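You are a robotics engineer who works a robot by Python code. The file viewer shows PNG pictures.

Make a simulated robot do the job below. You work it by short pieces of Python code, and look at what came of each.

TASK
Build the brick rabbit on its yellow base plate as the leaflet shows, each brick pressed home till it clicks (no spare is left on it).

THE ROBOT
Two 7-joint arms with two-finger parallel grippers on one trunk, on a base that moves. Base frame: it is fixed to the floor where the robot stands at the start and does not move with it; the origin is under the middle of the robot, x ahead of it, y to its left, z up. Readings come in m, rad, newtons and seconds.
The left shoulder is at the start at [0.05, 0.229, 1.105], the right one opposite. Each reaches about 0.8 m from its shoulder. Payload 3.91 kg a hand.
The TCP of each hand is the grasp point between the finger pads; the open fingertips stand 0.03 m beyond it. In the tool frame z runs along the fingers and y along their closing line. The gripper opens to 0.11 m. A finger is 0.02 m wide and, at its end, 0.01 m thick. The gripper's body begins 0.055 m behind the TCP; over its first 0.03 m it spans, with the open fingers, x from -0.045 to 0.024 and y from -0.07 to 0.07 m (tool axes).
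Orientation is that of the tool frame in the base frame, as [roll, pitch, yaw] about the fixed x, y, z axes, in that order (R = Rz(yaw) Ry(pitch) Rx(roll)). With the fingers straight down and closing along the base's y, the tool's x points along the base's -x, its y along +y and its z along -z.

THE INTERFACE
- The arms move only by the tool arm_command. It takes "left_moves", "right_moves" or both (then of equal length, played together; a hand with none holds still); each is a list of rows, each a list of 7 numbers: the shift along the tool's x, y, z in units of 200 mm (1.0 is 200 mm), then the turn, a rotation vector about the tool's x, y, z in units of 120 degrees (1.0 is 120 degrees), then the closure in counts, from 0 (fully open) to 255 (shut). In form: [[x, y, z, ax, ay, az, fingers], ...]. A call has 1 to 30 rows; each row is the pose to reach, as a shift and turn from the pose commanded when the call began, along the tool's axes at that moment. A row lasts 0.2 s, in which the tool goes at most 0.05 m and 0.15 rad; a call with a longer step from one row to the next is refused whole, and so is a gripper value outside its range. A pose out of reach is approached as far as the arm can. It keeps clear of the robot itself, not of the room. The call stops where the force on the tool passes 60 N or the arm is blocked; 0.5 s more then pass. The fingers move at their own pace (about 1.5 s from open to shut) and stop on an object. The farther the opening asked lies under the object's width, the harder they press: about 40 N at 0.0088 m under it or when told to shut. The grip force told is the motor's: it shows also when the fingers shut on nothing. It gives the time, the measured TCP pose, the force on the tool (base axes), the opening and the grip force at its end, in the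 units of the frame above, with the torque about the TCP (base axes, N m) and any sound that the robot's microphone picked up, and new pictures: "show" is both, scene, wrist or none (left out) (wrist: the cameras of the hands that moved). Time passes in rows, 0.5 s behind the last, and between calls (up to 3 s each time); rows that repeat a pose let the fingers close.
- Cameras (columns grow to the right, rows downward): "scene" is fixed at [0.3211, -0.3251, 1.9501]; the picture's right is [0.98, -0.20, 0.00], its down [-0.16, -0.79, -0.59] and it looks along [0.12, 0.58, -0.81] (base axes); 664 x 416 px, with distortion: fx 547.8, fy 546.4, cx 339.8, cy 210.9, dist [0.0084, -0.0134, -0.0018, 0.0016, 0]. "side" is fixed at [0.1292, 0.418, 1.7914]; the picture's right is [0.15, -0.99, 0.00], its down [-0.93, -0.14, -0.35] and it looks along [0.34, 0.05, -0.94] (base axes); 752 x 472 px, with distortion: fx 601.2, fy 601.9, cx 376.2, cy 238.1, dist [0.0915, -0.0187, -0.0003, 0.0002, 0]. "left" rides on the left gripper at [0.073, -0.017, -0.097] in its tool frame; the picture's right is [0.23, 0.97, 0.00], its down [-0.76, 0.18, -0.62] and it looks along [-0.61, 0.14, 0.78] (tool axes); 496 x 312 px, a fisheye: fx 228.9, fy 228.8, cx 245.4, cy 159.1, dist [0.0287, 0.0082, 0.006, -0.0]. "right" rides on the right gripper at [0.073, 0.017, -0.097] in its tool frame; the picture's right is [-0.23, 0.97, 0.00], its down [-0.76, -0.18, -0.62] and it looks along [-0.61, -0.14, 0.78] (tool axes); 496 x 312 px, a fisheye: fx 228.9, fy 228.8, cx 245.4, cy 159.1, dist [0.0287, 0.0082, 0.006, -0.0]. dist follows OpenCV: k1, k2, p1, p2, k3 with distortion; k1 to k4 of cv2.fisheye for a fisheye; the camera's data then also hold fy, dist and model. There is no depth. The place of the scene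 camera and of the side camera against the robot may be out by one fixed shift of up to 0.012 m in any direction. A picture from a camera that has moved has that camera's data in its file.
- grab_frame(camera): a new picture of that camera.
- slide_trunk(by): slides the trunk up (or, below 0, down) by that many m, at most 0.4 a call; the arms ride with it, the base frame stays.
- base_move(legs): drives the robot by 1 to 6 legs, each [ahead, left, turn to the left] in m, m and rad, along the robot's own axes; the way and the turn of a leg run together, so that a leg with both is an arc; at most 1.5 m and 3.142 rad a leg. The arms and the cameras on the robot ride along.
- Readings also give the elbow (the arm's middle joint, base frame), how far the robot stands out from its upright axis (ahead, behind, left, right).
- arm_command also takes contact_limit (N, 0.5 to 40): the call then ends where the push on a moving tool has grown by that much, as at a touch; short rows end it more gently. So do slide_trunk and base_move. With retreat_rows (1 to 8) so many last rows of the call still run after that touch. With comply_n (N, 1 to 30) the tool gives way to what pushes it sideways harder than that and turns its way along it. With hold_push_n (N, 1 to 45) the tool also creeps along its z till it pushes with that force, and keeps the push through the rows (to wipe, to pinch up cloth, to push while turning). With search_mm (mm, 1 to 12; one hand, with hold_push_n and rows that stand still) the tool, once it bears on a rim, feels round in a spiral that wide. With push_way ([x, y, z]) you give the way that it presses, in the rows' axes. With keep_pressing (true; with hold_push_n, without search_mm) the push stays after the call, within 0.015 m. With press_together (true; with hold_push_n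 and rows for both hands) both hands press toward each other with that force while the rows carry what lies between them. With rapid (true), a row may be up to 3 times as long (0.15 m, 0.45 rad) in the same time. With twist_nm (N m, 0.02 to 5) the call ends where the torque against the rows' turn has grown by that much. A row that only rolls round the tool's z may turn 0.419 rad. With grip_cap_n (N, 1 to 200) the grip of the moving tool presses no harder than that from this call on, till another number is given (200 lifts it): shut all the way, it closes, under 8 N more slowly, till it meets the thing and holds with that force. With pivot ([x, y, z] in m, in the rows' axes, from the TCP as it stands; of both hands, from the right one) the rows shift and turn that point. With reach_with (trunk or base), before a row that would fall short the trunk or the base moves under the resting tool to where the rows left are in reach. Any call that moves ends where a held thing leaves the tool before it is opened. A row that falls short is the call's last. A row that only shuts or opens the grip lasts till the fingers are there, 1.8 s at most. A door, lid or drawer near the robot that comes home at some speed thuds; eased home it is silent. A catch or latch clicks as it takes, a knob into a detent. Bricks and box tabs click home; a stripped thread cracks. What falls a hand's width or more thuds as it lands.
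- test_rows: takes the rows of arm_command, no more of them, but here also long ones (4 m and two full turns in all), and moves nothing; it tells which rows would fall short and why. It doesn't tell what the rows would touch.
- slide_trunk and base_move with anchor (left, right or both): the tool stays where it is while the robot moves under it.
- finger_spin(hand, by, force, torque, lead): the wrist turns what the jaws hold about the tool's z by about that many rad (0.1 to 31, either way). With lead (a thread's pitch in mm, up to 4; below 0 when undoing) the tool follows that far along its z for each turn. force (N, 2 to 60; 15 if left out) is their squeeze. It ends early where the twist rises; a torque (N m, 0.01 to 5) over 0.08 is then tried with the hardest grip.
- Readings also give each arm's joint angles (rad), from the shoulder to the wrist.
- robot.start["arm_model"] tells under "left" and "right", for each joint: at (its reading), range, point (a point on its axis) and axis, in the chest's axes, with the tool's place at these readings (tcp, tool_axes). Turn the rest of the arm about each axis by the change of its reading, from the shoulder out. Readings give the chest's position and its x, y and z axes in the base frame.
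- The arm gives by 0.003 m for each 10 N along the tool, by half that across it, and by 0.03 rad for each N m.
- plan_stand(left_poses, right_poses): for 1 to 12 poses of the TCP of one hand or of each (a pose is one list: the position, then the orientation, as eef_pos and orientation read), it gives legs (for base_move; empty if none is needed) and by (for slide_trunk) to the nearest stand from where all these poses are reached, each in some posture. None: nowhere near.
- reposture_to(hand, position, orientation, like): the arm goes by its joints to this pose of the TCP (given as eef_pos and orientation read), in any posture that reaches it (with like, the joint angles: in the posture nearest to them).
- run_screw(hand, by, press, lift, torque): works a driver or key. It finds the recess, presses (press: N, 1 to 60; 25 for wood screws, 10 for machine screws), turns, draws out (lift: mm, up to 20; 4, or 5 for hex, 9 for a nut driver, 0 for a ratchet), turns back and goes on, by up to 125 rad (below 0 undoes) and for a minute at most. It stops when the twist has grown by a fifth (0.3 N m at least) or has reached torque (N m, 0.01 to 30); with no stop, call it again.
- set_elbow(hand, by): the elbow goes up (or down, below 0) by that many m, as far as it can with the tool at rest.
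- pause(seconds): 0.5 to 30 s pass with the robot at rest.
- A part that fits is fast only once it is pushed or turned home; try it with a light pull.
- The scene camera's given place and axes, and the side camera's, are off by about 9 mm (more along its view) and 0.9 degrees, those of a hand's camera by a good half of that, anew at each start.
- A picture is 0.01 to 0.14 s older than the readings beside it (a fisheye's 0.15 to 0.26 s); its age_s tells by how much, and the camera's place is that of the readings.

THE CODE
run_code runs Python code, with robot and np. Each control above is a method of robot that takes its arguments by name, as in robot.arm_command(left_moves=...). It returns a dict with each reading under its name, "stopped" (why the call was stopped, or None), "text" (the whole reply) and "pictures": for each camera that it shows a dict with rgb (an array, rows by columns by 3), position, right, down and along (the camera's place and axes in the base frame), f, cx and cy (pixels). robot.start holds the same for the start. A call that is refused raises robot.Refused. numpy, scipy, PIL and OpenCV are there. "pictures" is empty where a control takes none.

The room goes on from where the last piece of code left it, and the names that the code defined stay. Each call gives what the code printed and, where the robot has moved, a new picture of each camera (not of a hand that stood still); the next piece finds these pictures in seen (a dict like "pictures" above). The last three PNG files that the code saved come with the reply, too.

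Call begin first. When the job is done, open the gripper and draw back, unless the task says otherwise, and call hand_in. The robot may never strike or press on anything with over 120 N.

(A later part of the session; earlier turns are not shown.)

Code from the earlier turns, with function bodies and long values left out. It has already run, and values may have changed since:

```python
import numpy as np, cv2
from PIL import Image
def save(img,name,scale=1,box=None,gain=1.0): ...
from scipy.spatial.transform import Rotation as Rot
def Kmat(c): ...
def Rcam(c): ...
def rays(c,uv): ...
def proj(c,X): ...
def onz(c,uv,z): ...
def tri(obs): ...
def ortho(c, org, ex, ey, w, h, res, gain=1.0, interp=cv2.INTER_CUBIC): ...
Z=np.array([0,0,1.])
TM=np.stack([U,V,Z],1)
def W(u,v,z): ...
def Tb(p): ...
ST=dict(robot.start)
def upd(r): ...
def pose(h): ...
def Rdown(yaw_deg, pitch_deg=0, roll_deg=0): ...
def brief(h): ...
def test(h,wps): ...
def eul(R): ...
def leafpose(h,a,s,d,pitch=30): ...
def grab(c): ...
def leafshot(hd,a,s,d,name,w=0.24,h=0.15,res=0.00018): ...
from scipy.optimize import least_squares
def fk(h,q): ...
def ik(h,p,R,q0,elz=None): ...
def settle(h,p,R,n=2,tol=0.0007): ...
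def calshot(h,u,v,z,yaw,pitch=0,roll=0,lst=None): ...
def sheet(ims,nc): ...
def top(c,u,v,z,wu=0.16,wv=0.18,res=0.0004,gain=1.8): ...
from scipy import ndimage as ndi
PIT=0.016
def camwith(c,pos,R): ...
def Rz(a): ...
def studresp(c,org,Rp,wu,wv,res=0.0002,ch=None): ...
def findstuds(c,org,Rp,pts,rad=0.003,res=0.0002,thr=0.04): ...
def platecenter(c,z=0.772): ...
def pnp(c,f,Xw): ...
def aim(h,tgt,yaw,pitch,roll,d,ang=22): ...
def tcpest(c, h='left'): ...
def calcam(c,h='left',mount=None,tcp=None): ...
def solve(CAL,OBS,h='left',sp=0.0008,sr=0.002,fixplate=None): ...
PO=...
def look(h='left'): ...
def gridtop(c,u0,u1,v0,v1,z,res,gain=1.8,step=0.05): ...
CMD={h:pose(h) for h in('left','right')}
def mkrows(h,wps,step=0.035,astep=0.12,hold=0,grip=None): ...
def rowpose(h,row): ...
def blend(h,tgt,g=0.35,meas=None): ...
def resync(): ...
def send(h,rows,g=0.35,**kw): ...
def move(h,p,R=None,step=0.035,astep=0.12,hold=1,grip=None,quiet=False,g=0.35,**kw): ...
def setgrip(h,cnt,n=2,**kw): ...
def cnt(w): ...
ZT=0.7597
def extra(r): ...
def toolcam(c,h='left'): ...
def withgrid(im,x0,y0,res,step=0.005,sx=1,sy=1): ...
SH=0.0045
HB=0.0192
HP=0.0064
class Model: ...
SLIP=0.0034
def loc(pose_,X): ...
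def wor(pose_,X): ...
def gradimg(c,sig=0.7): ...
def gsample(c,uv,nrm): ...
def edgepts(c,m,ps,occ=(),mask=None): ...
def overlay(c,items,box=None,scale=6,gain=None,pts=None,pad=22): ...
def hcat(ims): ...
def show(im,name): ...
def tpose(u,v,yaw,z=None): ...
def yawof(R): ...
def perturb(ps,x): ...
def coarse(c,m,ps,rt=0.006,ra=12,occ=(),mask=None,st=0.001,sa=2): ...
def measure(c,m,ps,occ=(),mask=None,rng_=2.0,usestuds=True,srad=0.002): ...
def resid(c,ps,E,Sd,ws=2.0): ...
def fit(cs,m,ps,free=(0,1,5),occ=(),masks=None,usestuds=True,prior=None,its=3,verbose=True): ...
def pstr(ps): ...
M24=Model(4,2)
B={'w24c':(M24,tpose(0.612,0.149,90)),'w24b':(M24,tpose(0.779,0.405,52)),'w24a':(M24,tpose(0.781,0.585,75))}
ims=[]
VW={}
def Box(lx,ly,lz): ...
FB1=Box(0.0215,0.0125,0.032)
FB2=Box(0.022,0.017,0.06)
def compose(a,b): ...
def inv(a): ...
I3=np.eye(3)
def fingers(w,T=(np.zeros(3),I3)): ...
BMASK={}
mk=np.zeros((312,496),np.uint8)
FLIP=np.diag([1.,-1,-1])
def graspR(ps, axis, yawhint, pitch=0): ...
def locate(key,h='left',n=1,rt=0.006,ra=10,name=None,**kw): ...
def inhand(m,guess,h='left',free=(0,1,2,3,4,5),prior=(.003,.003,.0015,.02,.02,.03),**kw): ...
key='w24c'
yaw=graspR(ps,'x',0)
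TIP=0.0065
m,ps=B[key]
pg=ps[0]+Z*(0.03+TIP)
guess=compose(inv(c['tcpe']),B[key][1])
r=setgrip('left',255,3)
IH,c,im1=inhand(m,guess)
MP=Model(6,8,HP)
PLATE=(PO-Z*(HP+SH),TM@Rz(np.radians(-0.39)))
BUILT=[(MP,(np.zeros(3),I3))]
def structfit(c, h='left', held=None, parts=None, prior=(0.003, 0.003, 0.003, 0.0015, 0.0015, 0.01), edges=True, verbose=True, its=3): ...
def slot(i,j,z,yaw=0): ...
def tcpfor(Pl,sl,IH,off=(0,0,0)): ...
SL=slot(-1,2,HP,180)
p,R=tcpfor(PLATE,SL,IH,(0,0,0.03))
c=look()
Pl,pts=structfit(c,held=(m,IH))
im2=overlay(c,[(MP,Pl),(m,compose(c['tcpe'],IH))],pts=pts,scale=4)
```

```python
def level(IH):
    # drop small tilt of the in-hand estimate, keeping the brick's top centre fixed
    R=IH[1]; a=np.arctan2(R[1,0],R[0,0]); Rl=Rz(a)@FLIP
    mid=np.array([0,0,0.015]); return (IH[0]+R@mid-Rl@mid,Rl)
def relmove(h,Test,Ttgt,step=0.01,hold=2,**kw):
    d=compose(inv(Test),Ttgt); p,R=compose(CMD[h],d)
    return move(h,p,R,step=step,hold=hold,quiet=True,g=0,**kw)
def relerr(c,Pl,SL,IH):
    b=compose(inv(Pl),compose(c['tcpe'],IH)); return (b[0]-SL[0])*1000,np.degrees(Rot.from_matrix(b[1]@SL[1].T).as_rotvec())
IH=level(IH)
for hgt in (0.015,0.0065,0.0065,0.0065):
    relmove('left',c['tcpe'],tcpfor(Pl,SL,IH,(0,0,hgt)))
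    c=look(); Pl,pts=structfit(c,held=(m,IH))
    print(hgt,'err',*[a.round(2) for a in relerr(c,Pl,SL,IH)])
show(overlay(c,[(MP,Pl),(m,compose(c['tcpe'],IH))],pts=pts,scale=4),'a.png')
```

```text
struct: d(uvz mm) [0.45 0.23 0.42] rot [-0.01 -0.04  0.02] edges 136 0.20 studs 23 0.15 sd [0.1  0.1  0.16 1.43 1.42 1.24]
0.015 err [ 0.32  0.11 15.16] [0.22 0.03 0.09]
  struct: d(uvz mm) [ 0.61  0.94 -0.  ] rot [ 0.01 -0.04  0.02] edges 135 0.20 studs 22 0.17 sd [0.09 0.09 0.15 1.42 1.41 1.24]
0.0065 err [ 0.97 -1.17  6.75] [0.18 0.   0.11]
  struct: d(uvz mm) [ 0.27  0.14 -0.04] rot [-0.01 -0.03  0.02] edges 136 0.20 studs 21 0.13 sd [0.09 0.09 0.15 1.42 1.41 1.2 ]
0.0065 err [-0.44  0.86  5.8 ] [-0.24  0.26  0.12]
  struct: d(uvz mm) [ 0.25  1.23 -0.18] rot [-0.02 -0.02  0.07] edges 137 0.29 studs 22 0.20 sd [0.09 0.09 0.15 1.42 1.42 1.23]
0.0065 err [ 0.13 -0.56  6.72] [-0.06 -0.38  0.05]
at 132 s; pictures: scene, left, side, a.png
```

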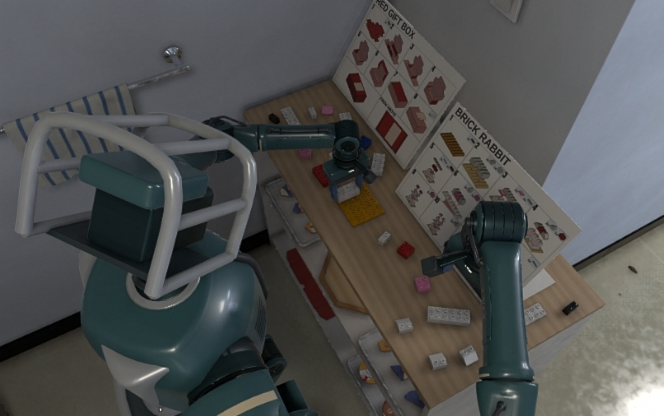

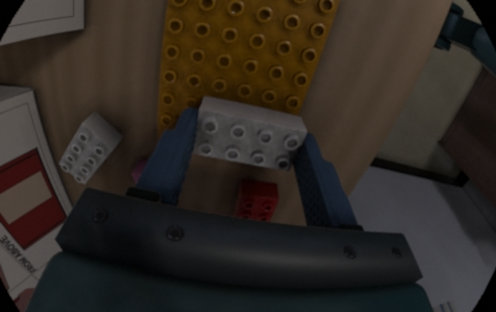

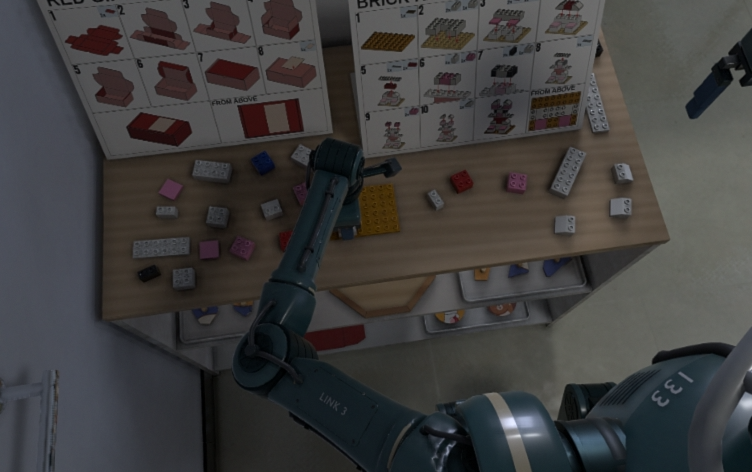

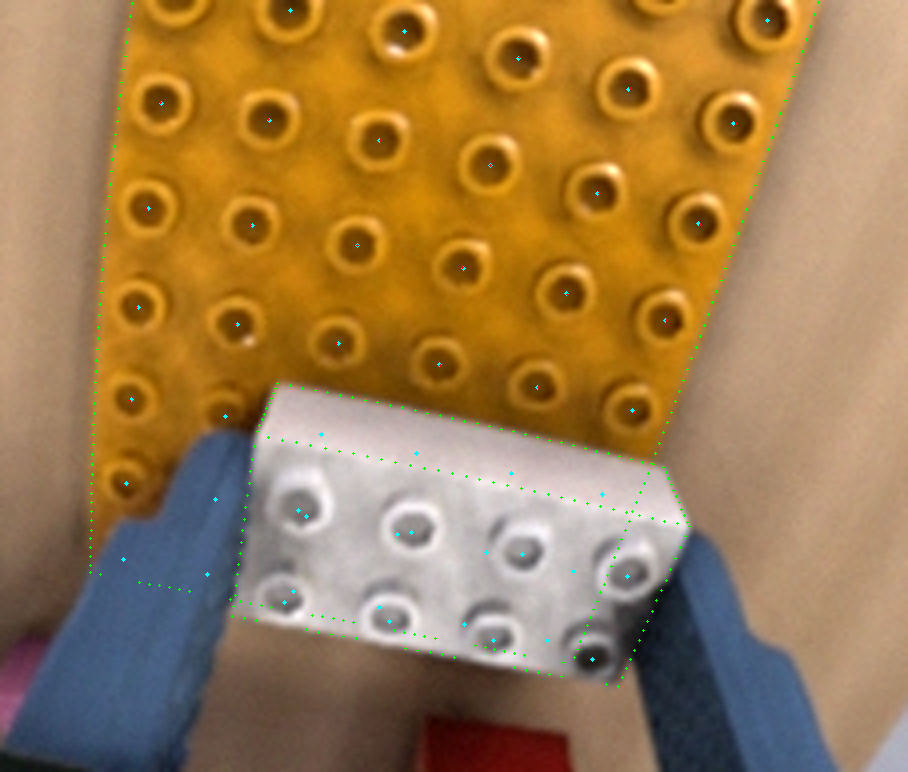

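```python
r=send('left',[[0,0,0,0,0,0,255.]]*5,hold_push_n=25,search_mm=3)
print(r['text'])
c=look(); IH2,_,im1=inhand(m,IH); Pl,pts=structfit(c,held=(m,IH2))
print('err',*[a.round(2) for a in relerr(c,Pl,SL,IH2)],brief('left'))
show(overlay(c,[(MP,Pl),(m,compose(c['tcpe'],IH2))],pts=pts,scale=4),'a.png')
```

```text
time_s: 148.5
left_eef_pos: [0.5254, 0.5276, 0.8061]
left_orientation: [3.138, -0.002, -1.299]
left_ft_force: [-2.1, -1.7, 8.9]
left_mean force: [-0.1, -0.17, 7.79]
left_torque: [0.01, 0.31, 0.07]
left_grip_width: 0.0623
left_grasp_force: 39.8
left_joint angles: [0.777, 0.777, -0.871, 1.363, 1.037, -1.536, 1.965]
left_elbow: [0.2274, 0.5443, 1.017]
right_eef_pos: [0.6168, 0.0248, 1.1436]
right_orientation: [-3.139, 0.002, -2.852]
right_ft_force: [-0.6, 0.3, 0.4]
right_mean force: [-0.01, 0.04, 0.03]
right_torque: [-0.02, 0.02, -0.02]
right_grip_width: 0.11
right_grasp_force: 0.1
right_joint angles: [1.916, 0.698, -1.536, 1.682, -1.276, 1.798, -2.131]
right_elbow: [0.5198, -0.2512, 1.2606]
left joints allow a turn about the tool's z of: [5.061, -2.094]
the left tool went since the first touch: [-0.0015, 0.0029, -0.0002]
trunk travel left (down, up): [-0.394, 0.109]
robot x, y, heading: [0.1353, 0.0673, 0.275]
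stands out: [0.559, 0.295, 0.506, 0.476]
chest position: [0.132, 0.0689, 1.1748]
chest axes: [[0.9618, 0.2738, 0.0009], [-0.2738, 0.9618, 0.0006], [-0.0007, -0.0008, 1.0]]
  fit: edges 148 med 0.11px, studs 8 med 0.15px sd [0.13 0.13 0.22 5.18 6.39 4.03]
in hand: pos mm [ 0.38 -0.51 36.43] rot vs guess (tool, deg) [ 0.71 -0.98  0.54] w 0.0623
  struct: d(uvz mm) [-0.06 -2.17 -1.14] rot [-0.03 -0.    1.49] edges 130 0.19 studs 13 0.39 sd [0.1  0.12 0.15 1.45 1.45 1.79]
err [0.97 5.21 5.71] [ 0.95 -0.53 -2.26] left uvz [0.6531 0.3578 0.8061] F(uvz) [-2.1  0.5  9.3] w 0.0623 gf 40.9 elbow [0.37 0.46 1.02]
at 150 s; pictures: scene, left, side, a.png
```

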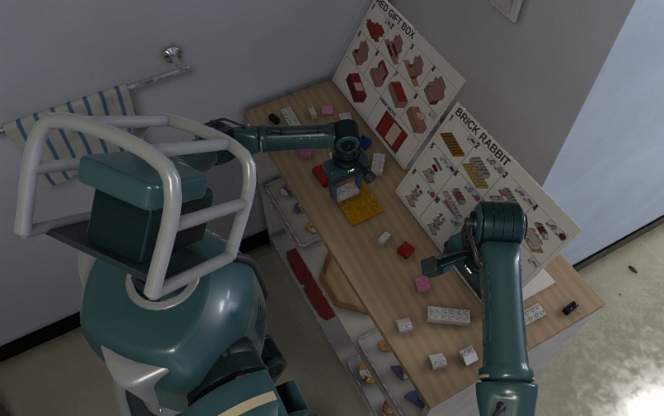

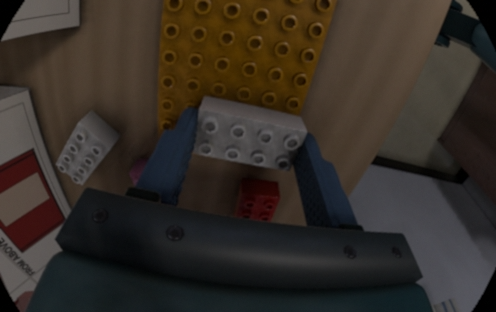

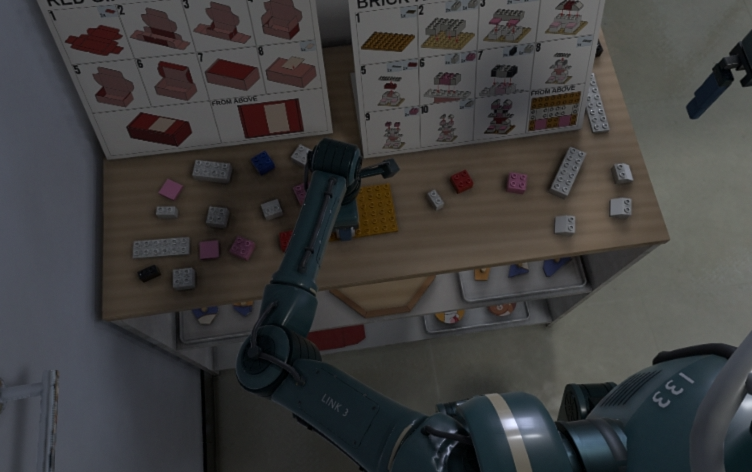

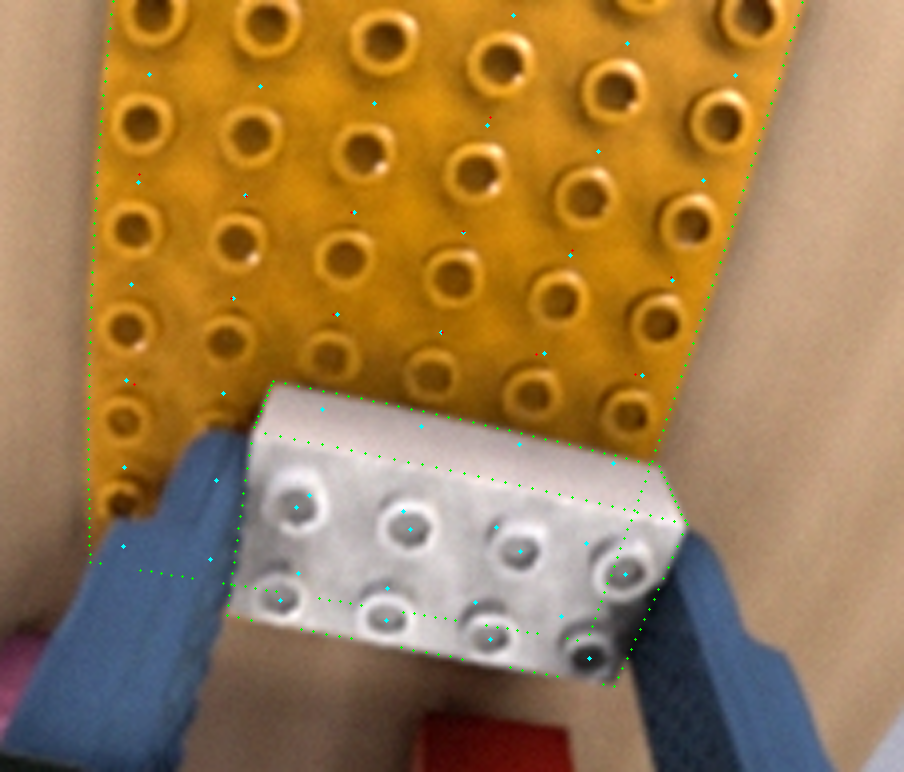

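```python
def structcoarse(c,h='left',held=None,rt=0.007,ra=5,part=0):
    T=c['tcpe']; occ=fingers(ST[h+'_grip_width']+0.001,T)+([(held[0],compose(T,held[1]))] if held else [])
    occ+=[(m,compose(PLATE,p)) for i,(m,p) in enumerate(BUILT) if i!=part]
    m,p=BUILT[part]; ps=compose(PLATE,p); Xs=wor(ps,m.studs); ok=np.ones(len(Xs),bool)
    for mo,po in occ: ok&=~mo.blocked(loc(po,Xs),loc(po,c['position']),eps=-0.003)
    uv=proj(c,Xs); ok&=(uv[:,1]>12)&(uv[:,1]<190)&(uv[:,0]>12)&(uv[:,0]<484)
    wu,wv,res=0.16,0.18,0.0002
    rs,im,o=studresp(c,wor(ps,np.array([0,0,m.h+SH])),ps[1],wu,wv,res); rs=np.clip(rs,-0.3,0.4)
    g=np.arange(-rt,rt+1e-9,0.0005); sh=np.array([[a,b,0] for a in g for b in g]); best=(-9,)
    for a in np.arange(-ra,ra+1e-9,0.5):
        X=(m.studs[ok]@Rz(np.radians(a)).T)[None]+sh[:,None]
        s=rs[((wu/2-X[...,0])/res).round().astype(int),((wv/2-X[...,1])/res).round().astype(int)].mean(1); k=s.argmax()
        if s[k]>best[0]: best=(s[k],np.r_[sh[k],0,0,np.radians(a)])
    print('  coarse',ok.sum(),round(best[0],3),(best[1][:2]*1000).round(1),np.degrees(best[1][5]).round(1))
    return compose(perturb(ps,best[1]),inv(p))
ZP=PLATE[0][2]
def setplate(Pl):
    global PLATE
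    PLATE=(np.array([Pl[0][0],Pl[0][1],ZP]),TM@Rz(np.radians(yawof(Pl[1]))))
setplate(structcoarse(c,held=(m,IH2)))
Pl,pts=structfit(c,held=(m,IH2)); setplate(Pl); print(pstr(PLATE))
print('err',*[a.round(2) for a in relerr(c,Pl,SL,IH2)],brief('left'))
show(overlay(c,[(MP,Pl),(m,compose(c['tcpe'],IH2))],pts=pts,scale=4),'a.png')
```

```text
coarse 21 0.395 [-0.5  5. ] 1.0
  struct: d(uvz mm) [ 0.24 -0.06 -0.64] rot [-0.02 -0.01  0.61] edges 127 0.29 studs 22 0.22 sd [0.09 0.09 0.15 1.43 1.41 1.24]
uvz [0.669  0.3276 0.7596] yaw 1.22
err [ 1.07 -1.87  5.2 ] [ 0.93 -0.52 -2.39] left uvz [0.6531 0.3578 0.8061] F(uvz) [-2.1  0.5  9.3] w 0.0623 gf 40.9 elbow [0.37 0.46 1.02]
at 150 s; pictures: a.png
```

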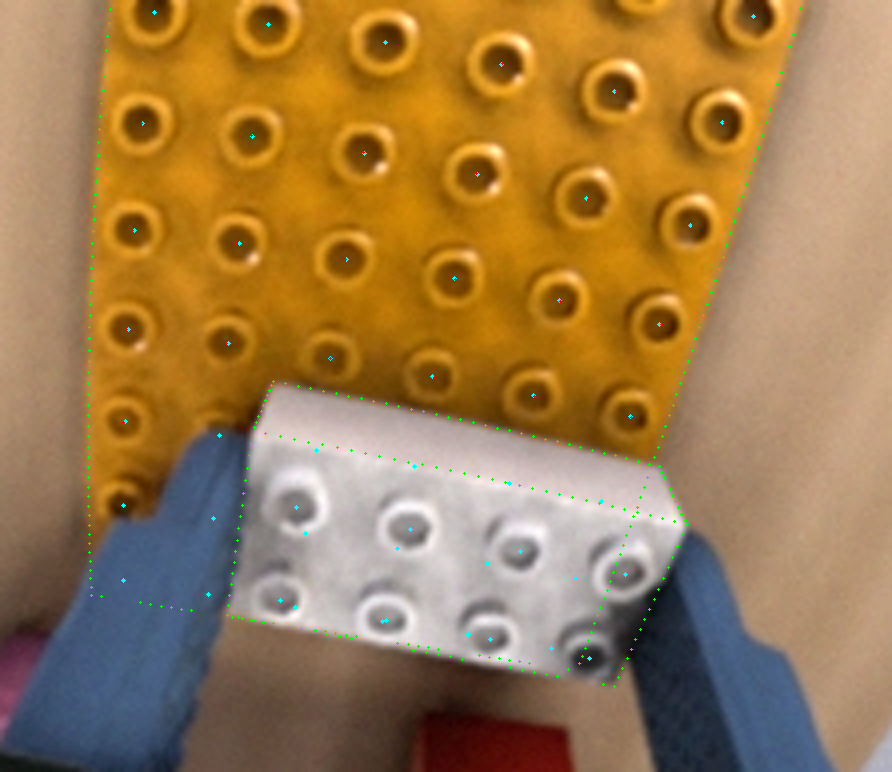

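```python
move('left',CMD['left'][0]+Z*0.008,step=0.003,hold=2)
c=look(); IH,_,im1=inhand(m,IH); IH=level(IH); Pl,pts=structfit(c,held=(m,IH)); setplate(Pl)
relmove('left',c['tcpe'],tcpfor(Pl,SL,IH,(0,0,0.012)))
def meas(verbose=False):
    global c,Pl,pts
    c=look(); Pl,pts=structfit(c,held=(m,IH),verbose=verbose,its=2); return relerr(c,Pl,SL,IH)
e0,a0=meas(); print(e0.round(2),a0.round(2))
for d in [(0,0,0),(0,0,0),(0.5,0,0),(0.5,0,0),(0.5,0,0),(-0.5,0,0),(-0.5,0,0),(-0.5,0,0),(0,0.5,0),(0,0.5,0),(0,-0.5,0),(0,-0.5,0),(0,0,-1),(0,0,-1),(0,0,-1)]:
    move('left',CMD['left'][0]+PLATE[1]@np.array(d)/1000,hold=2,quiet=True,g=0)
    e,a=meas(); print(d,'->',(e-e0).round(2),' abs',e.round(2),a.round(2),ST['left_joint angles']); e0=e
```

```text
left uvz [0.6523 0.3583 0.8106] F(uvz) [ 0.1 -1.   0.3] w 0.0623 gf 40.0 elbow [0.37 0.47 1.02] err 3.6mm 0.65deg stopped: None 
  fit: edges 163 med 0.19px, studs 8 med 0.38px sd [0.14 0.15 0.24 5.08 6.91 4.19]
in hand: pos mm [ 0.72 -0.5  36.46] rot vs guess (tool, deg) [0.98 1.95 0.65] w 0.0623
  struct: d(uvz mm) [ 0.24 -0.2   0.08] rot [-0.01 -0.03 -0.08] edges 134 0.30 studs 22 0.16 sd [0.09 0.09 0.15 1.43 1.42 1.25]
[ 0.39  0.18 12.07] [-0.36 -0.05 -0.16]
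(0, 0, 0) -> [ 0.08 -0.12 -0.01]  abs [ 0.47  0.06 12.05] [-0.35 -0.06 -0.19] [0.775, 0.789, -0.855, 1.384, 1.042, -1.548, 2.007]
(0, 0, 0) -> [-0.05  0.03 -0.  ]  abs [ 0.41  0.09 12.05] [-0.36 -0.05 -0.15] [0.775, 0.789, -0.855, 1.384, 1.042, -1.548, 2.007]
(0.5, 0, 0) -> [ 0.46  0.9  -0.14]  abs [ 0.88  0.99 11.91] [-0.35 -0.02 -0.1 ] [0.775, 0.789, -0.855, 1.381, 1.044, -1.548, 2.004]
(0.5, 0, 0) -> [ 0.97 -0.49  0.03]  abs [ 1.85  0.49 11.94] [-0.33 -0.01 -0.16] [0.778, 0.785, -0.855, 1.377, 1.042, -1.548, 2.002]
(0.5, 0, 0) -> [-0.02  0.07 -0.02]  abs [ 1.83  0.56 11.92] [-0.33  0.   -0.17] [0.778, 0.785, -0.855, 1.377, 1.042, -1.548, 2.002]
(-0.5, 0, 0) -> [ 0.04 -0.02  0.07]  abs [ 1.87  0.54 11.99] [-0.32 -0.01 -0.19] [0.778, 0.785, -0.855, 1.377, 1.042, -1.548, 2.002]
(-0.5, 0, 0) -> [-1.35 -0.37  0.08]  abs [ 0.52  0.17 12.07] [-0.36 -0.02 -0.19] [0.775, 0.789, -0.855, 1.384, 1.042, -1.548, 2.007]
(-0.5, 0, 0) -> [ 0.01 -0.08 -0.06]  abs [ 0.53  0.1  12.01] [-0.36 -0.05 -0.21] [0.775, 0.789, -0.855, 1.384, 1.042, -1.548, 2.007]
(0, 0.5, 0) -> [-0.02  0.05 -0.07]  abs [ 0.51  0.15 11.93] [-0.36 -0.04 -0.19] [0.775, 0.789, -0.855, 1.384, 1.042, -1.548, 2.007]
(0, 0.5, 0) -> [ 0.01 -0.02 -0.  ]  abs [ 0.52  0.13 11.93] [-0.36 -0.05 -0.19] [0.775, 0.789, -0.855, 1.384, 1.042, -1.548, 2.007]
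(0, -0.5, 0) -> [-0.34 -0.45 -0.17]  abs [ 0.17 -0.32 11.76] [-0.38 -0.   -0.11] [0.773, 0.789, -0.855, 1.386, 1.042, -1.548, 2.007]
(0, -0.5, 0) -> [ 0.1  -0.1   0.14]  abs [ 0.27 -0.42 11.89] [-0.38 -0.   -0.13] [0.773, 0.789, -0.855, 1.386, 1.042, -1.548, 2.007]
(0, 0, -1) -> [ 0.   -0.04 -1.  ]  abs [ 0.27 -0.46 10.9 ] [-0.32 -0.04 -0.19] [0.773, 0.787, -0.855, 1.384, 1.04, -1.546, 2.007]
(0, 0, -1) -> [-0.09 -0.05 -1.08]  abs [ 0.18 -0.51  9.82] [-0.3  -0.01 -0.14] [0.771, 0.787, -0.855, 1.381, 1.04, -1.545, 2.007]
(0, 0, -1) -> [ 0.06 -0.02 -1.02]  abs [ 0.24 -0.54  8.79] [-0.38 -0.04 -0.16] [0.77, 0.785, -0.857, 1.379, 1.038, -1.543, 2.005]
at 171 s; pictures: scene, left, side
```

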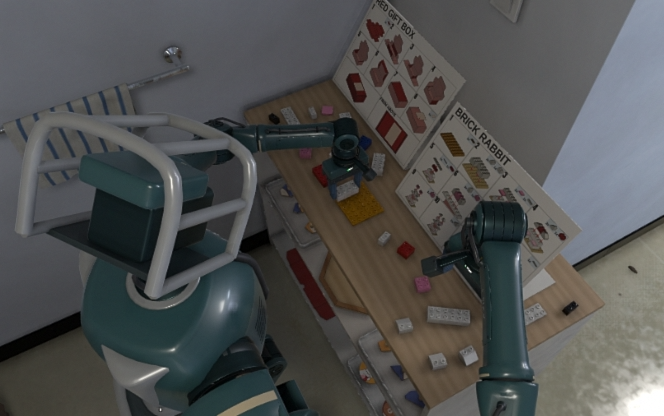

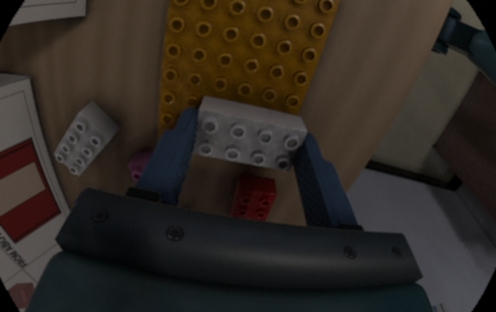

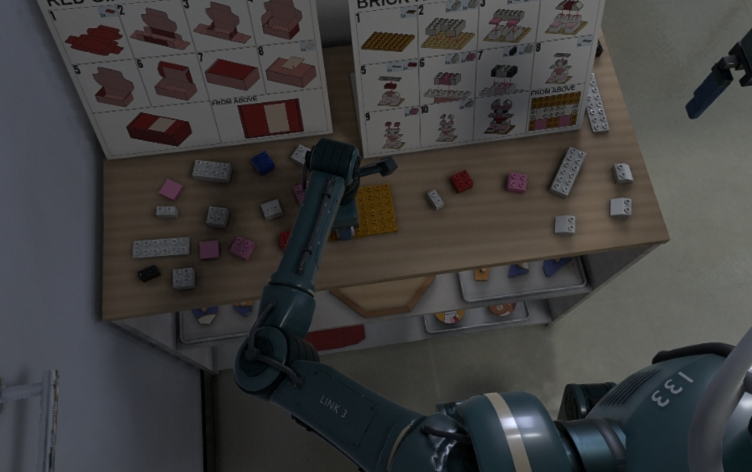

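```python
g=IH
for i in range(3):
    g,c,im1=inhand(m,g,prior=(.003,.003,.003,.05,.1,.05))
print(np.degrees(Rot.from_matrix(g[1]@(Rz(np.pi/2)@FLIP).T).as_rotvec()))
tc=toolcam(c['raw'])
for k_,u_,w_ in findstuds(tc,wor(g,np.array([0,0,m.h+SH])),g[1],m.studs*[1,1,0],0.002,thr=0.03): print(k_,(u_-proj(tc,wor(g,m.studs[k_]))).round(2),round(w_,2))
show(overlay(tc,[(m,g)],scale=9,pad=12),'a.png')
```

```text
fit: edges 163 med 0.10px, studs 8 med 0.39px sd [0.15 0.15 0.24 5.2  7.41 4.4 ]
in hand: pos mm [ 0.79 -0.6  36.42] rot vs guess (tool, deg) [1.29 2.22 0.16] w 0.0623
  fit: edges 162 med 0.11px, studs 8 med 0.40px sd [0.15 0.15 0.24 5.19 7.29 4.48]
in hand: pos mm [ 0.81 -0.59 36.37] rot vs guess (tool, deg) [-0.08 -0.08 -0.03] w 0.0623
  fit: edges 160 med 0.11px, studs 8 med 0.38px sd [0.15 0.15 0.24 5.19 7.31 4.5 ]
in hand: pos mm [ 0.84 -0.59 36.36] rot vs guess (tool, deg) [0.04 0.1  0.02] w 0.0623
[1.26   2.2261 0.6334]
0 [ 0.   -1.04] 0.37
1 [ 0.09 -1.96] 0.43
2 [ 0.28 -0.86] 0.42
3 [ 0.07 -1.64] 0.46
4 [ 0.48 -0.62] 0.45
5 [ 0.13 -1.25] 0.41
6 [-0.13 -0.22] 0.82
7 [ 0.2  -1.72] 0.47
at 173 s; pictures: scene, side, a.png
```

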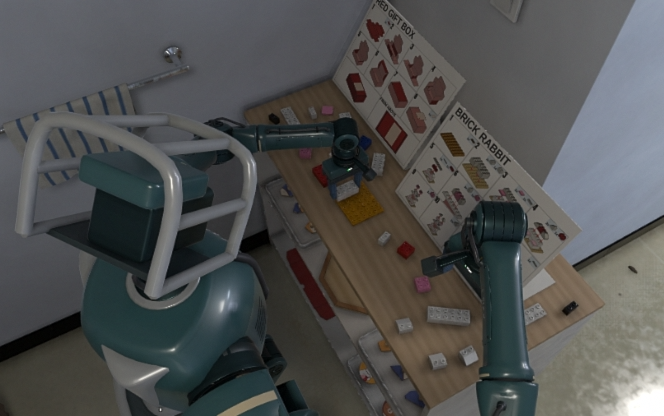

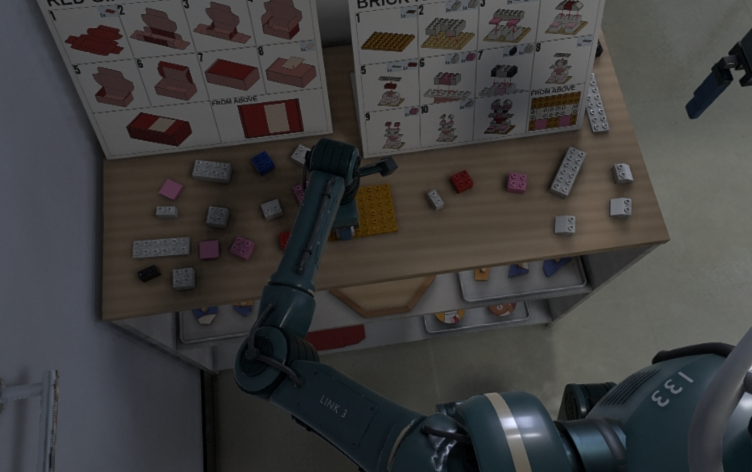

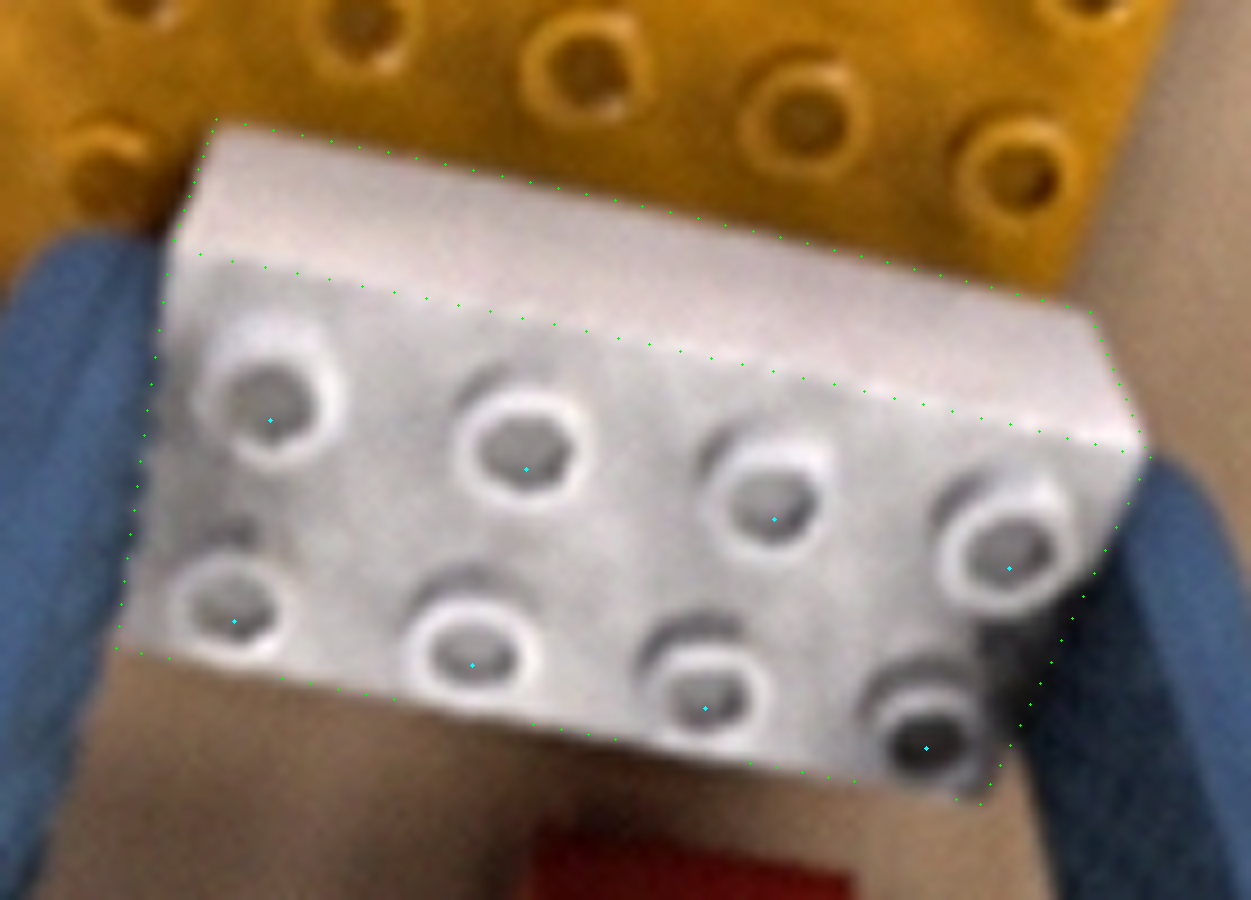

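```python
def measure(c,m,ps,occ=(),mask=None,rng_=2.0,usestuds=True,srad=0.002,inner=0.0):
    P,uv,nr,Sil=edgepts(c,m,ps,occ,mask)
    if not inner: P,uv,nr,Sil=P[Sil],uv[Sil],nr[Sil],Sil[Sil]
    if len(P):
        ts=np.arange(-rng_,rng_+1e-9,0.1)
        s=gsample(c,uv[:,None]+ts[None,:,None]*nr[:,None],np.broadcast_to(nr[:,None],(len(P),len(ts),2)))
        s=ndi.gaussian_filter1d(s,2.5,axis=1,mode='nearest')
        k=s.argmax(1); pk=s.max(1); ok=(k>1)&(k<len(ts)-2)&(pk>0.08)
        E=(P[ok],uv[ok]+ts[k[ok],None]*nr[ok],nr[ok],np.minimum(pk[ok]/0.5,1)*np.where(Sil[ok],1,inner))
    else: E=(P,uv,nr,np.zeros(0))
    Sx=[];Su=[]
    if usestuds and len(m.studs):
        Xs=wor(ps,m.studs); okk=np.ones(len(Xs),bool)
        for dx,dy in((0,0),(.005,0),(-.005,0),(0,.005),(0,-.005)):
            Xq=wor(ps,m.studs+[dx,dy,0])
            for mo,po in occ: okk&=~mo.blocked(loc(po,Xq),loc(po,c['position']),eps=-0.0003)
            if mask is not None:
                q=proj(c,Xq).round().astype(int); okk&=~mask[np.clip(q[:,1],0,mask.shape[0]-1),np.clip(q[:,0],0,mask.shape[1]-1)]
        if okk.any():
          for k_,u_,w_ in findstuds(c,wor(ps,np.array([0,0,m.h+SH])),ps[1],m.studs*[1,1,0],srad,thr=0.07):
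            if okk[k_]: Sx.append(m.studs[k_]);Su.append(u_)
    return E,(np.array(Sx).reshape(-1,3),np.array(Su).reshape(-1,2))
def resid(c,ps,E,Sd,ws=4.0):
    e=((proj(c,wor(ps,E[0]))-E[1])*E[2]).sum(1) if len(E[0]) else np.zeros(0)
    rob=lambda e: np.sign(e)*np.sqrt(2*np.log1p((e/0.35)**2/2))
    s=(proj(c,wor(ps,Sd[0]))-Sd[1]).ravel() if len(Sd[0]) else np.zeros(0)
    return np.r_[rob(e)*E[3]*0.5,rob(s)*ws*0.5],e,s
G0=(np.array([0.0001,-0.0002,0.0369]),Rz(np.pi/2)@FLIP)
for pr in ((.003,.003,.003,.05,.1,.05),(.003,.003,.003,.005,.005,.01)):
    g,c,im1=inhand(m,G0,prior=pr)
tc=toolcam(c['raw'])
for k_,u_,w_ in findstuds(tc,wor(g,np.array([0,0,m.h+SH])),g[1],m.studs*[1,1,0],0.002,thr=0.03): print(k_,(u_-proj(tc,wor(g,m.studs[k_]))).round(2),(u_-proj(tc,wor(G0,m.studs[k_]))).round(2),round(w_,2))
show(overlay(tc,[(m,g)],scale=9,pad=12),'a.png')
```

```text
fit: edges 118 med 0.10px, studs 8 med 0.13px sd [0.12 0.11 0.17 4.08 5.06 3.2 ]
in hand: pos mm [ 0.43 -0.51 36.44] rot vs guess (tool, deg) [ 0.78 -0.7   0.57] w 0.0623
  fit: edges 117 med 0.10px, studs 8 med 0.09px sd [0.09 0.11 0.17 3.19 3.57 2.63]
in hand: pos mm [ 0.44 -0.32 36.57] rot vs guess (tool, deg) [ 0.29 -0.37  0.35] w 0.0623
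0 [-0.07 -0.08] [-0.13 -0.46] 0.37
1 [ 0.03 -0.19] [ 0.19 -0.8 ] 0.43
2 [ 0.25 -0.07] [ 0.31 -0.37] 0.41
3 [0.08 0.04] [ 0.36 -0.46] 0.45
4 [ 0.28 -0.05] [ 0.42 -0.28] 0.44
5 [0.1  0.22] [ 0.43 -0.18] 0.42
6 [-0.56  0.19] [-0.4   0.02] 0.83
7 [ 0.02 -0.47] [ 0.33 -0.78] 0.46
at 174 s; pictures: scene, side, a.png
```

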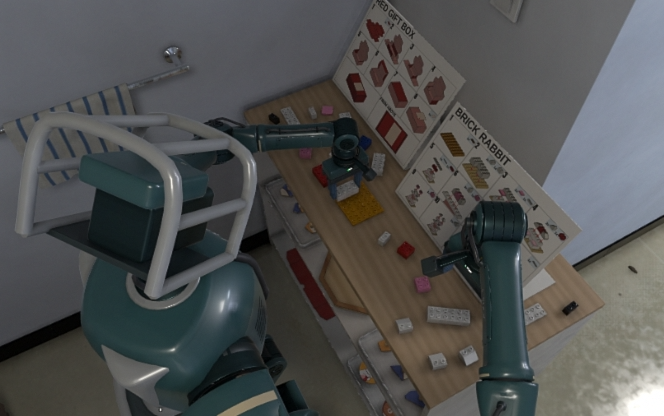

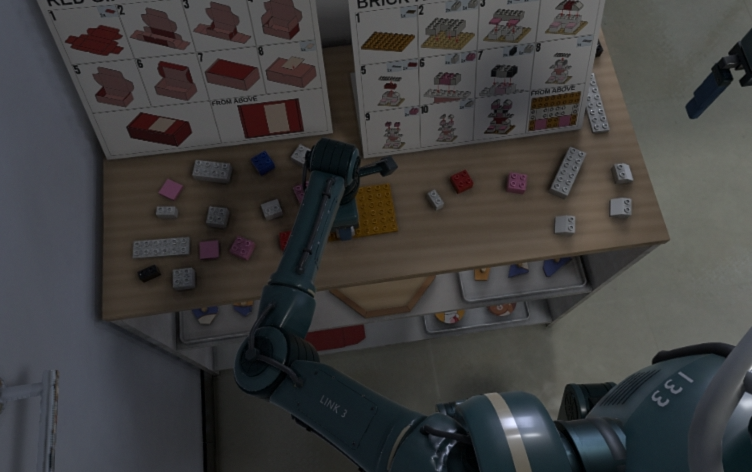

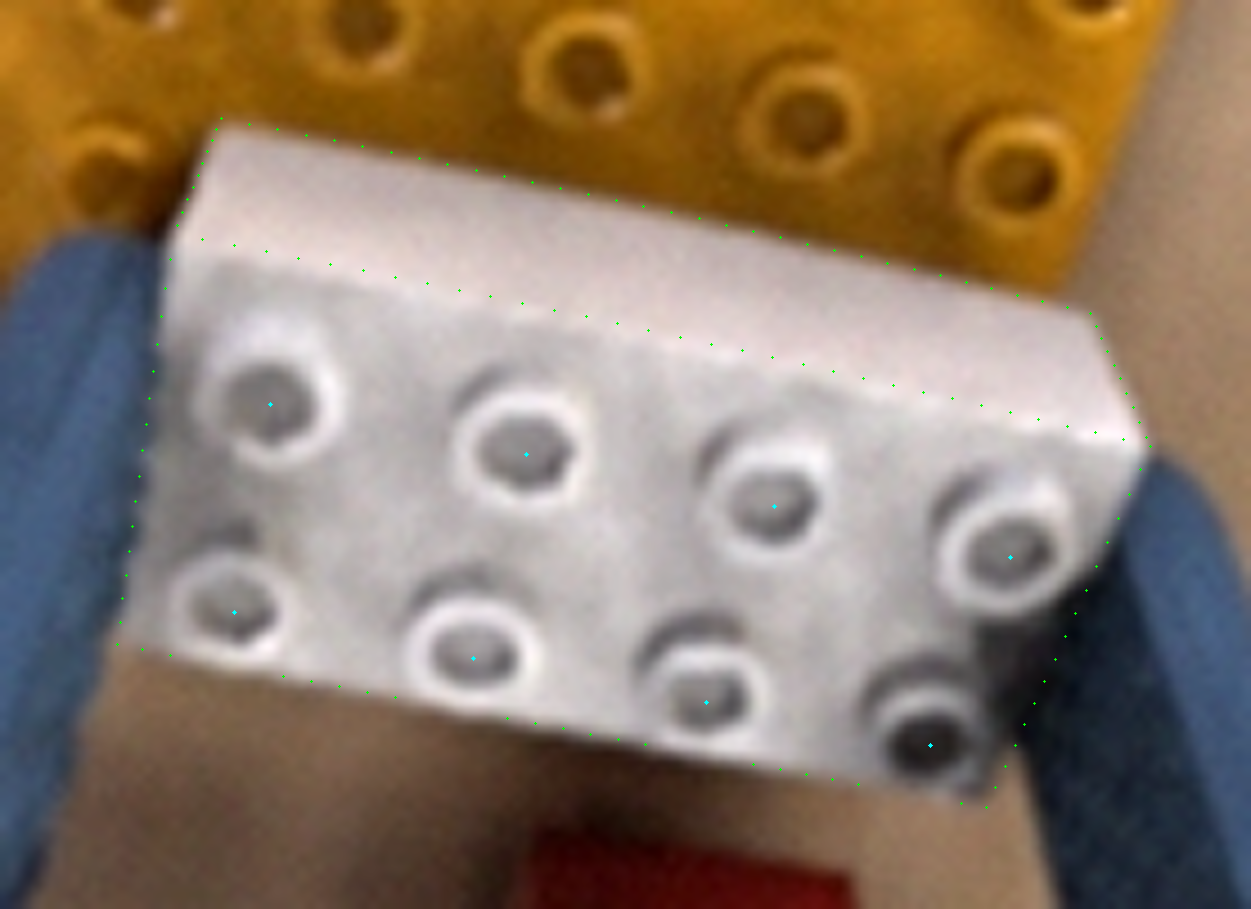

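```python
IH=(np.array([0.0003,-0.00025,0.0367]),Rz(np.pi/2+0.002)@FLIP)
def servo(hgt,off=(0,0),tol=0.3,n=8,h='left',atol=0.3):
    for i in range(n):
        e,a=meas(); d=np.array([off[0],off[1],hgt])-e
        print('   servo',e.round(2),a.round(2))
        if np.abs(d[:2]).max()<tol and abs(d[2])<0.9 and abs(a[2])<atol and np.abs(a[:2]).max()<0.5: return True
        if i==n-1: break
        k=1.0 if np.abs(d[:2]).max()>1.5 else 0.6
        dd=np.r_[d[:2]*k,d[2]*(1 if abs(d[2])>0.5 else 0.5)]/1000
        aa=-np.radians(a)*np.where(np.abs(a)>0.6,1,0.5)
        Rw=Rot.from_rotvec(Pl[1]@aa).as_matrix(); p,R=CMD[h]; bc=R@IH[0]
        move(h,p+Pl[1]@dd+bc-Rw@bc,Rw@R,step=0.008,hold=2,quiet=True,g=0)
    return False
servo(6.5)
r=move('left',CMD['left'][0]-Z*0.008,step=0.0007,contact_limit=4,g=0)
e,a=meas(True); print(e.round(2),a.round(2),ST['left_ft_force'],ST['left_torque'])
```

```text
servo [ 0.24 -0.48  8.05] [-0.37 -0.05  0.22]
   servo [ 0.03 -0.5   6.56] [0.09 0.16 0.18]
   servo [-0.03 -0.37  6.64] [0.12 0.17 0.18]
   servo [-0.04 -0.42  6.54] [0.1  0.15 0.22]
   servo [0.54 0.44 6.59] [0.06 0.14 0.17]
   servo [-0.28  0.9   6.49] [-0.12 -0.21 -0.16]
   servo [ 0.2  -0.49  6.5 ] [-0.08 -0.21 -0.21]
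   servo [ 0.19 -0.39  6.55] [-0.05 -0.19 -0.22]
left uvz [0.651  0.3594 0.807 ] F(uvz) [-0.5 -0.3  0.4] w 0.0623 gf 39.7 elbow [0.37 0.46 1.02] err 3.7mm 0.49deg stopped: stopped in row 9 (left hand): the force on the tool changed by as much as was asked; the commanded pose now lies on the row's line, as far along as the tool got 
  struct: d(uvz mm) [-1.16  0.05  0.44] rot [-0.03 -0.01 -0.14] edges 121 0.59 studs 22 0.13 sd [0.06 0.06 0.11 1.37 1.35 0.72]
[0.13 0.31 3.45] [-0.1  -0.2  -0.08] [0.5, 0.4, 0.5] [0.0, 0.04, -0.02]
at 185 s; pictures: scene, left, side
```

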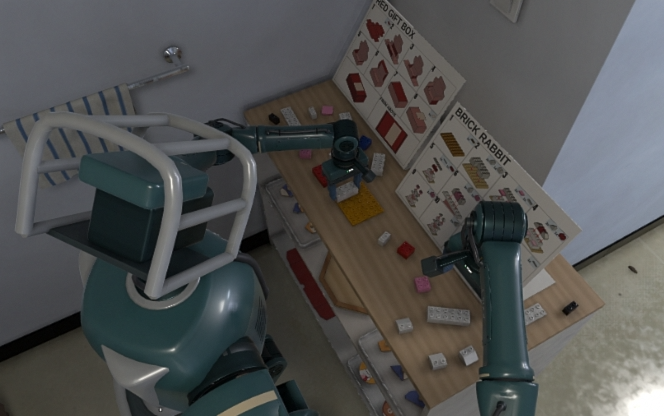

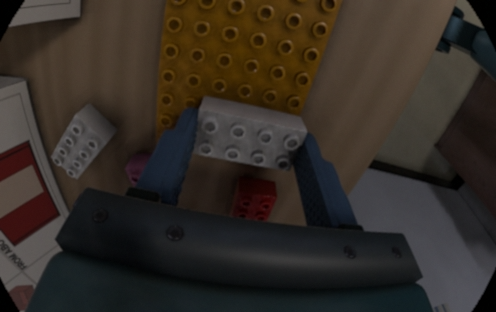

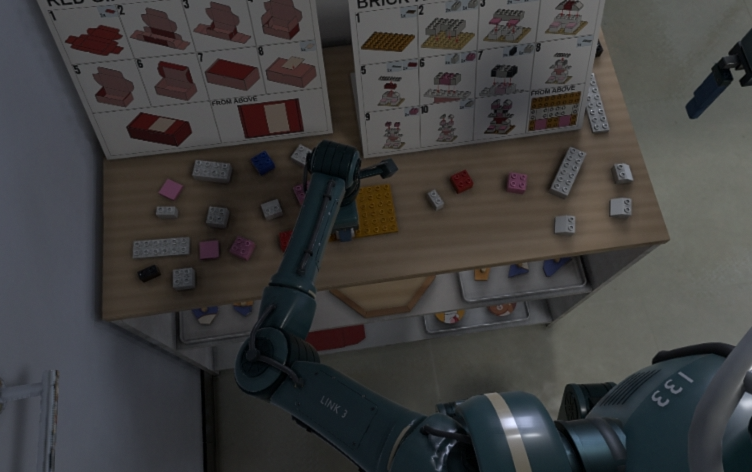

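```python
r=send('left',[[0,0,0,0,0,0,255.]]*6,hold_push_n=25)
print(extra(r),brief('left'),ST['left_torque'],r.get('left_mean force'))
IH2,_,im1=inhand(m,IH,prior=(.003,.003,.003,.005,.01,.01))
e,a=meas(True); print(e.round(2),a.round(2))
show(overlay(c,[(MP,Pl),(m,compose(c['tcpe'],IH2))],pts=pts,scale=4),'a.png')
```

```text
left uvz [0.6508 0.3588 0.8058] F(uvz) [-7.3  1.2 25.3] w 0.0623 gf 40.2 elbow [0.37 0.46 1.02] [-0.09, 0.25, -0.03] [-5.32, -0.87, 19.38]
  fit: edges 117 med 0.20px, studs 8 med 0.14px sd [0.11 0.11 0.17 3.21 4.5  2.93]
in hand: pos mm [ 0.42 -0.37 36.58] rot vs guess (tool, deg) [ 0.51 -0.36  0.33] w 0.0623
  struct: d(uvz mm) [-1.25  0.04  0.76] rot [-0.03 -0.01 -0.12] edges 116 0.55 studs 22 0.11 sd [0.06 0.06 0.11 1.37 1.34 0.7 ]
[0.22 0.32 2.48] [-0.09 -0.24 -0.09]
at 188 s; pictures: scene, side, a.png
```

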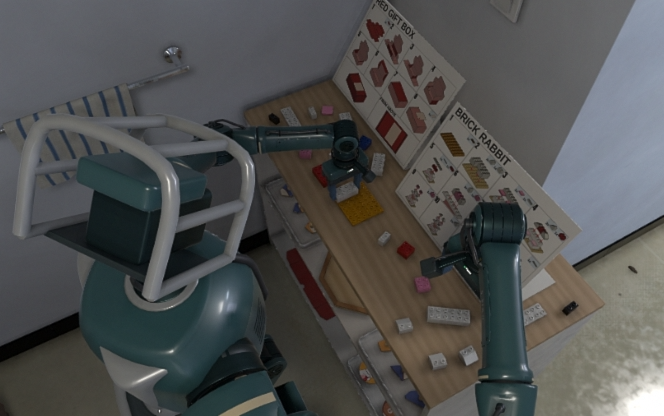

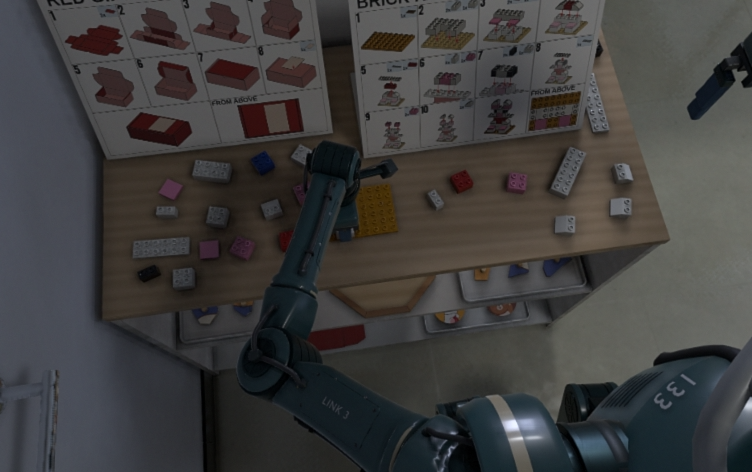

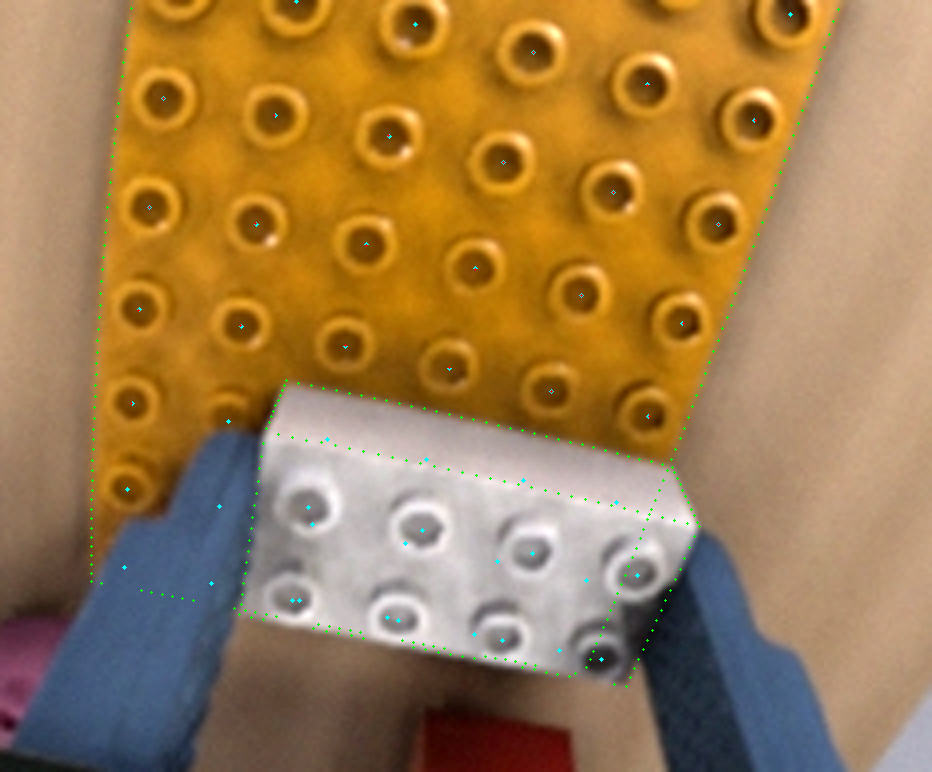

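```python
r=send('left',[[0,0,0,0,0,0,255.]]*6,hold_push_n=40)
print(extra(r),brief('left'),ST['left_torque'],r.get('left_mean force'))
print([k for k in r.keys()])
IH2,_,im1=inhand(m,IH,prior=(.003,.003,.003,.005,.01,.01))
e,a=meas(True); print(e.round(2),a.round(2))
```

```text
heard: click left uvz [0.652  0.3595 0.8028] F(uvz) [-9.5  1.2 40.5] w 0.0623 gf 40.3 elbow [0.37 0.46 1.01] [-0.17, 0.6, 0.04] [-9.45, -1.01, 35.7]
['stopped', 'text', 'time_s', 'left_eef_pos', 'left_orientation', 'left_ft_force', 'left_mean force', 'left_torque', 'left_grip_width', 'left_grasp_force', 'left_joint angles', 'left_elbow', 'right_eef_pos', 'right_orientation', 'right_ft_force', 'right_mean force', 'right_torque', 'right_grip_width', 'right_grasp_force', 'right_joint angles', 'right_elbow', "left joints allow a turn about the tool's z of", 'trunk travel left (down, up)', 'robot x, y, heading', 'stands out', 'chest position', 'chest axes', 'heard', 'pictures']
  fit: edges 117 med 0.20px, studs 8 med 0.12px sd [0.11 0.11 0.17 3.18 4.43 2.87]
in hand: pos mm [ 0.34 -0.33 36.5 ] rot vs guess (tool, deg) [ 0.28 -0.46  0.32] w 0.0623
  struct: d(uvz mm) [-0.41  0.   -0.13] rot [-0.03 -0.05 -0.16] edges 121 0.52 studs 22 0.08 sd [0.06 0.05 0.11 1.36 1.33 0.69]
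[ 0.23  0.27 -0.26] [-0.09 -0.17 -0.04]
at 190 s; pictures: scene, side
```

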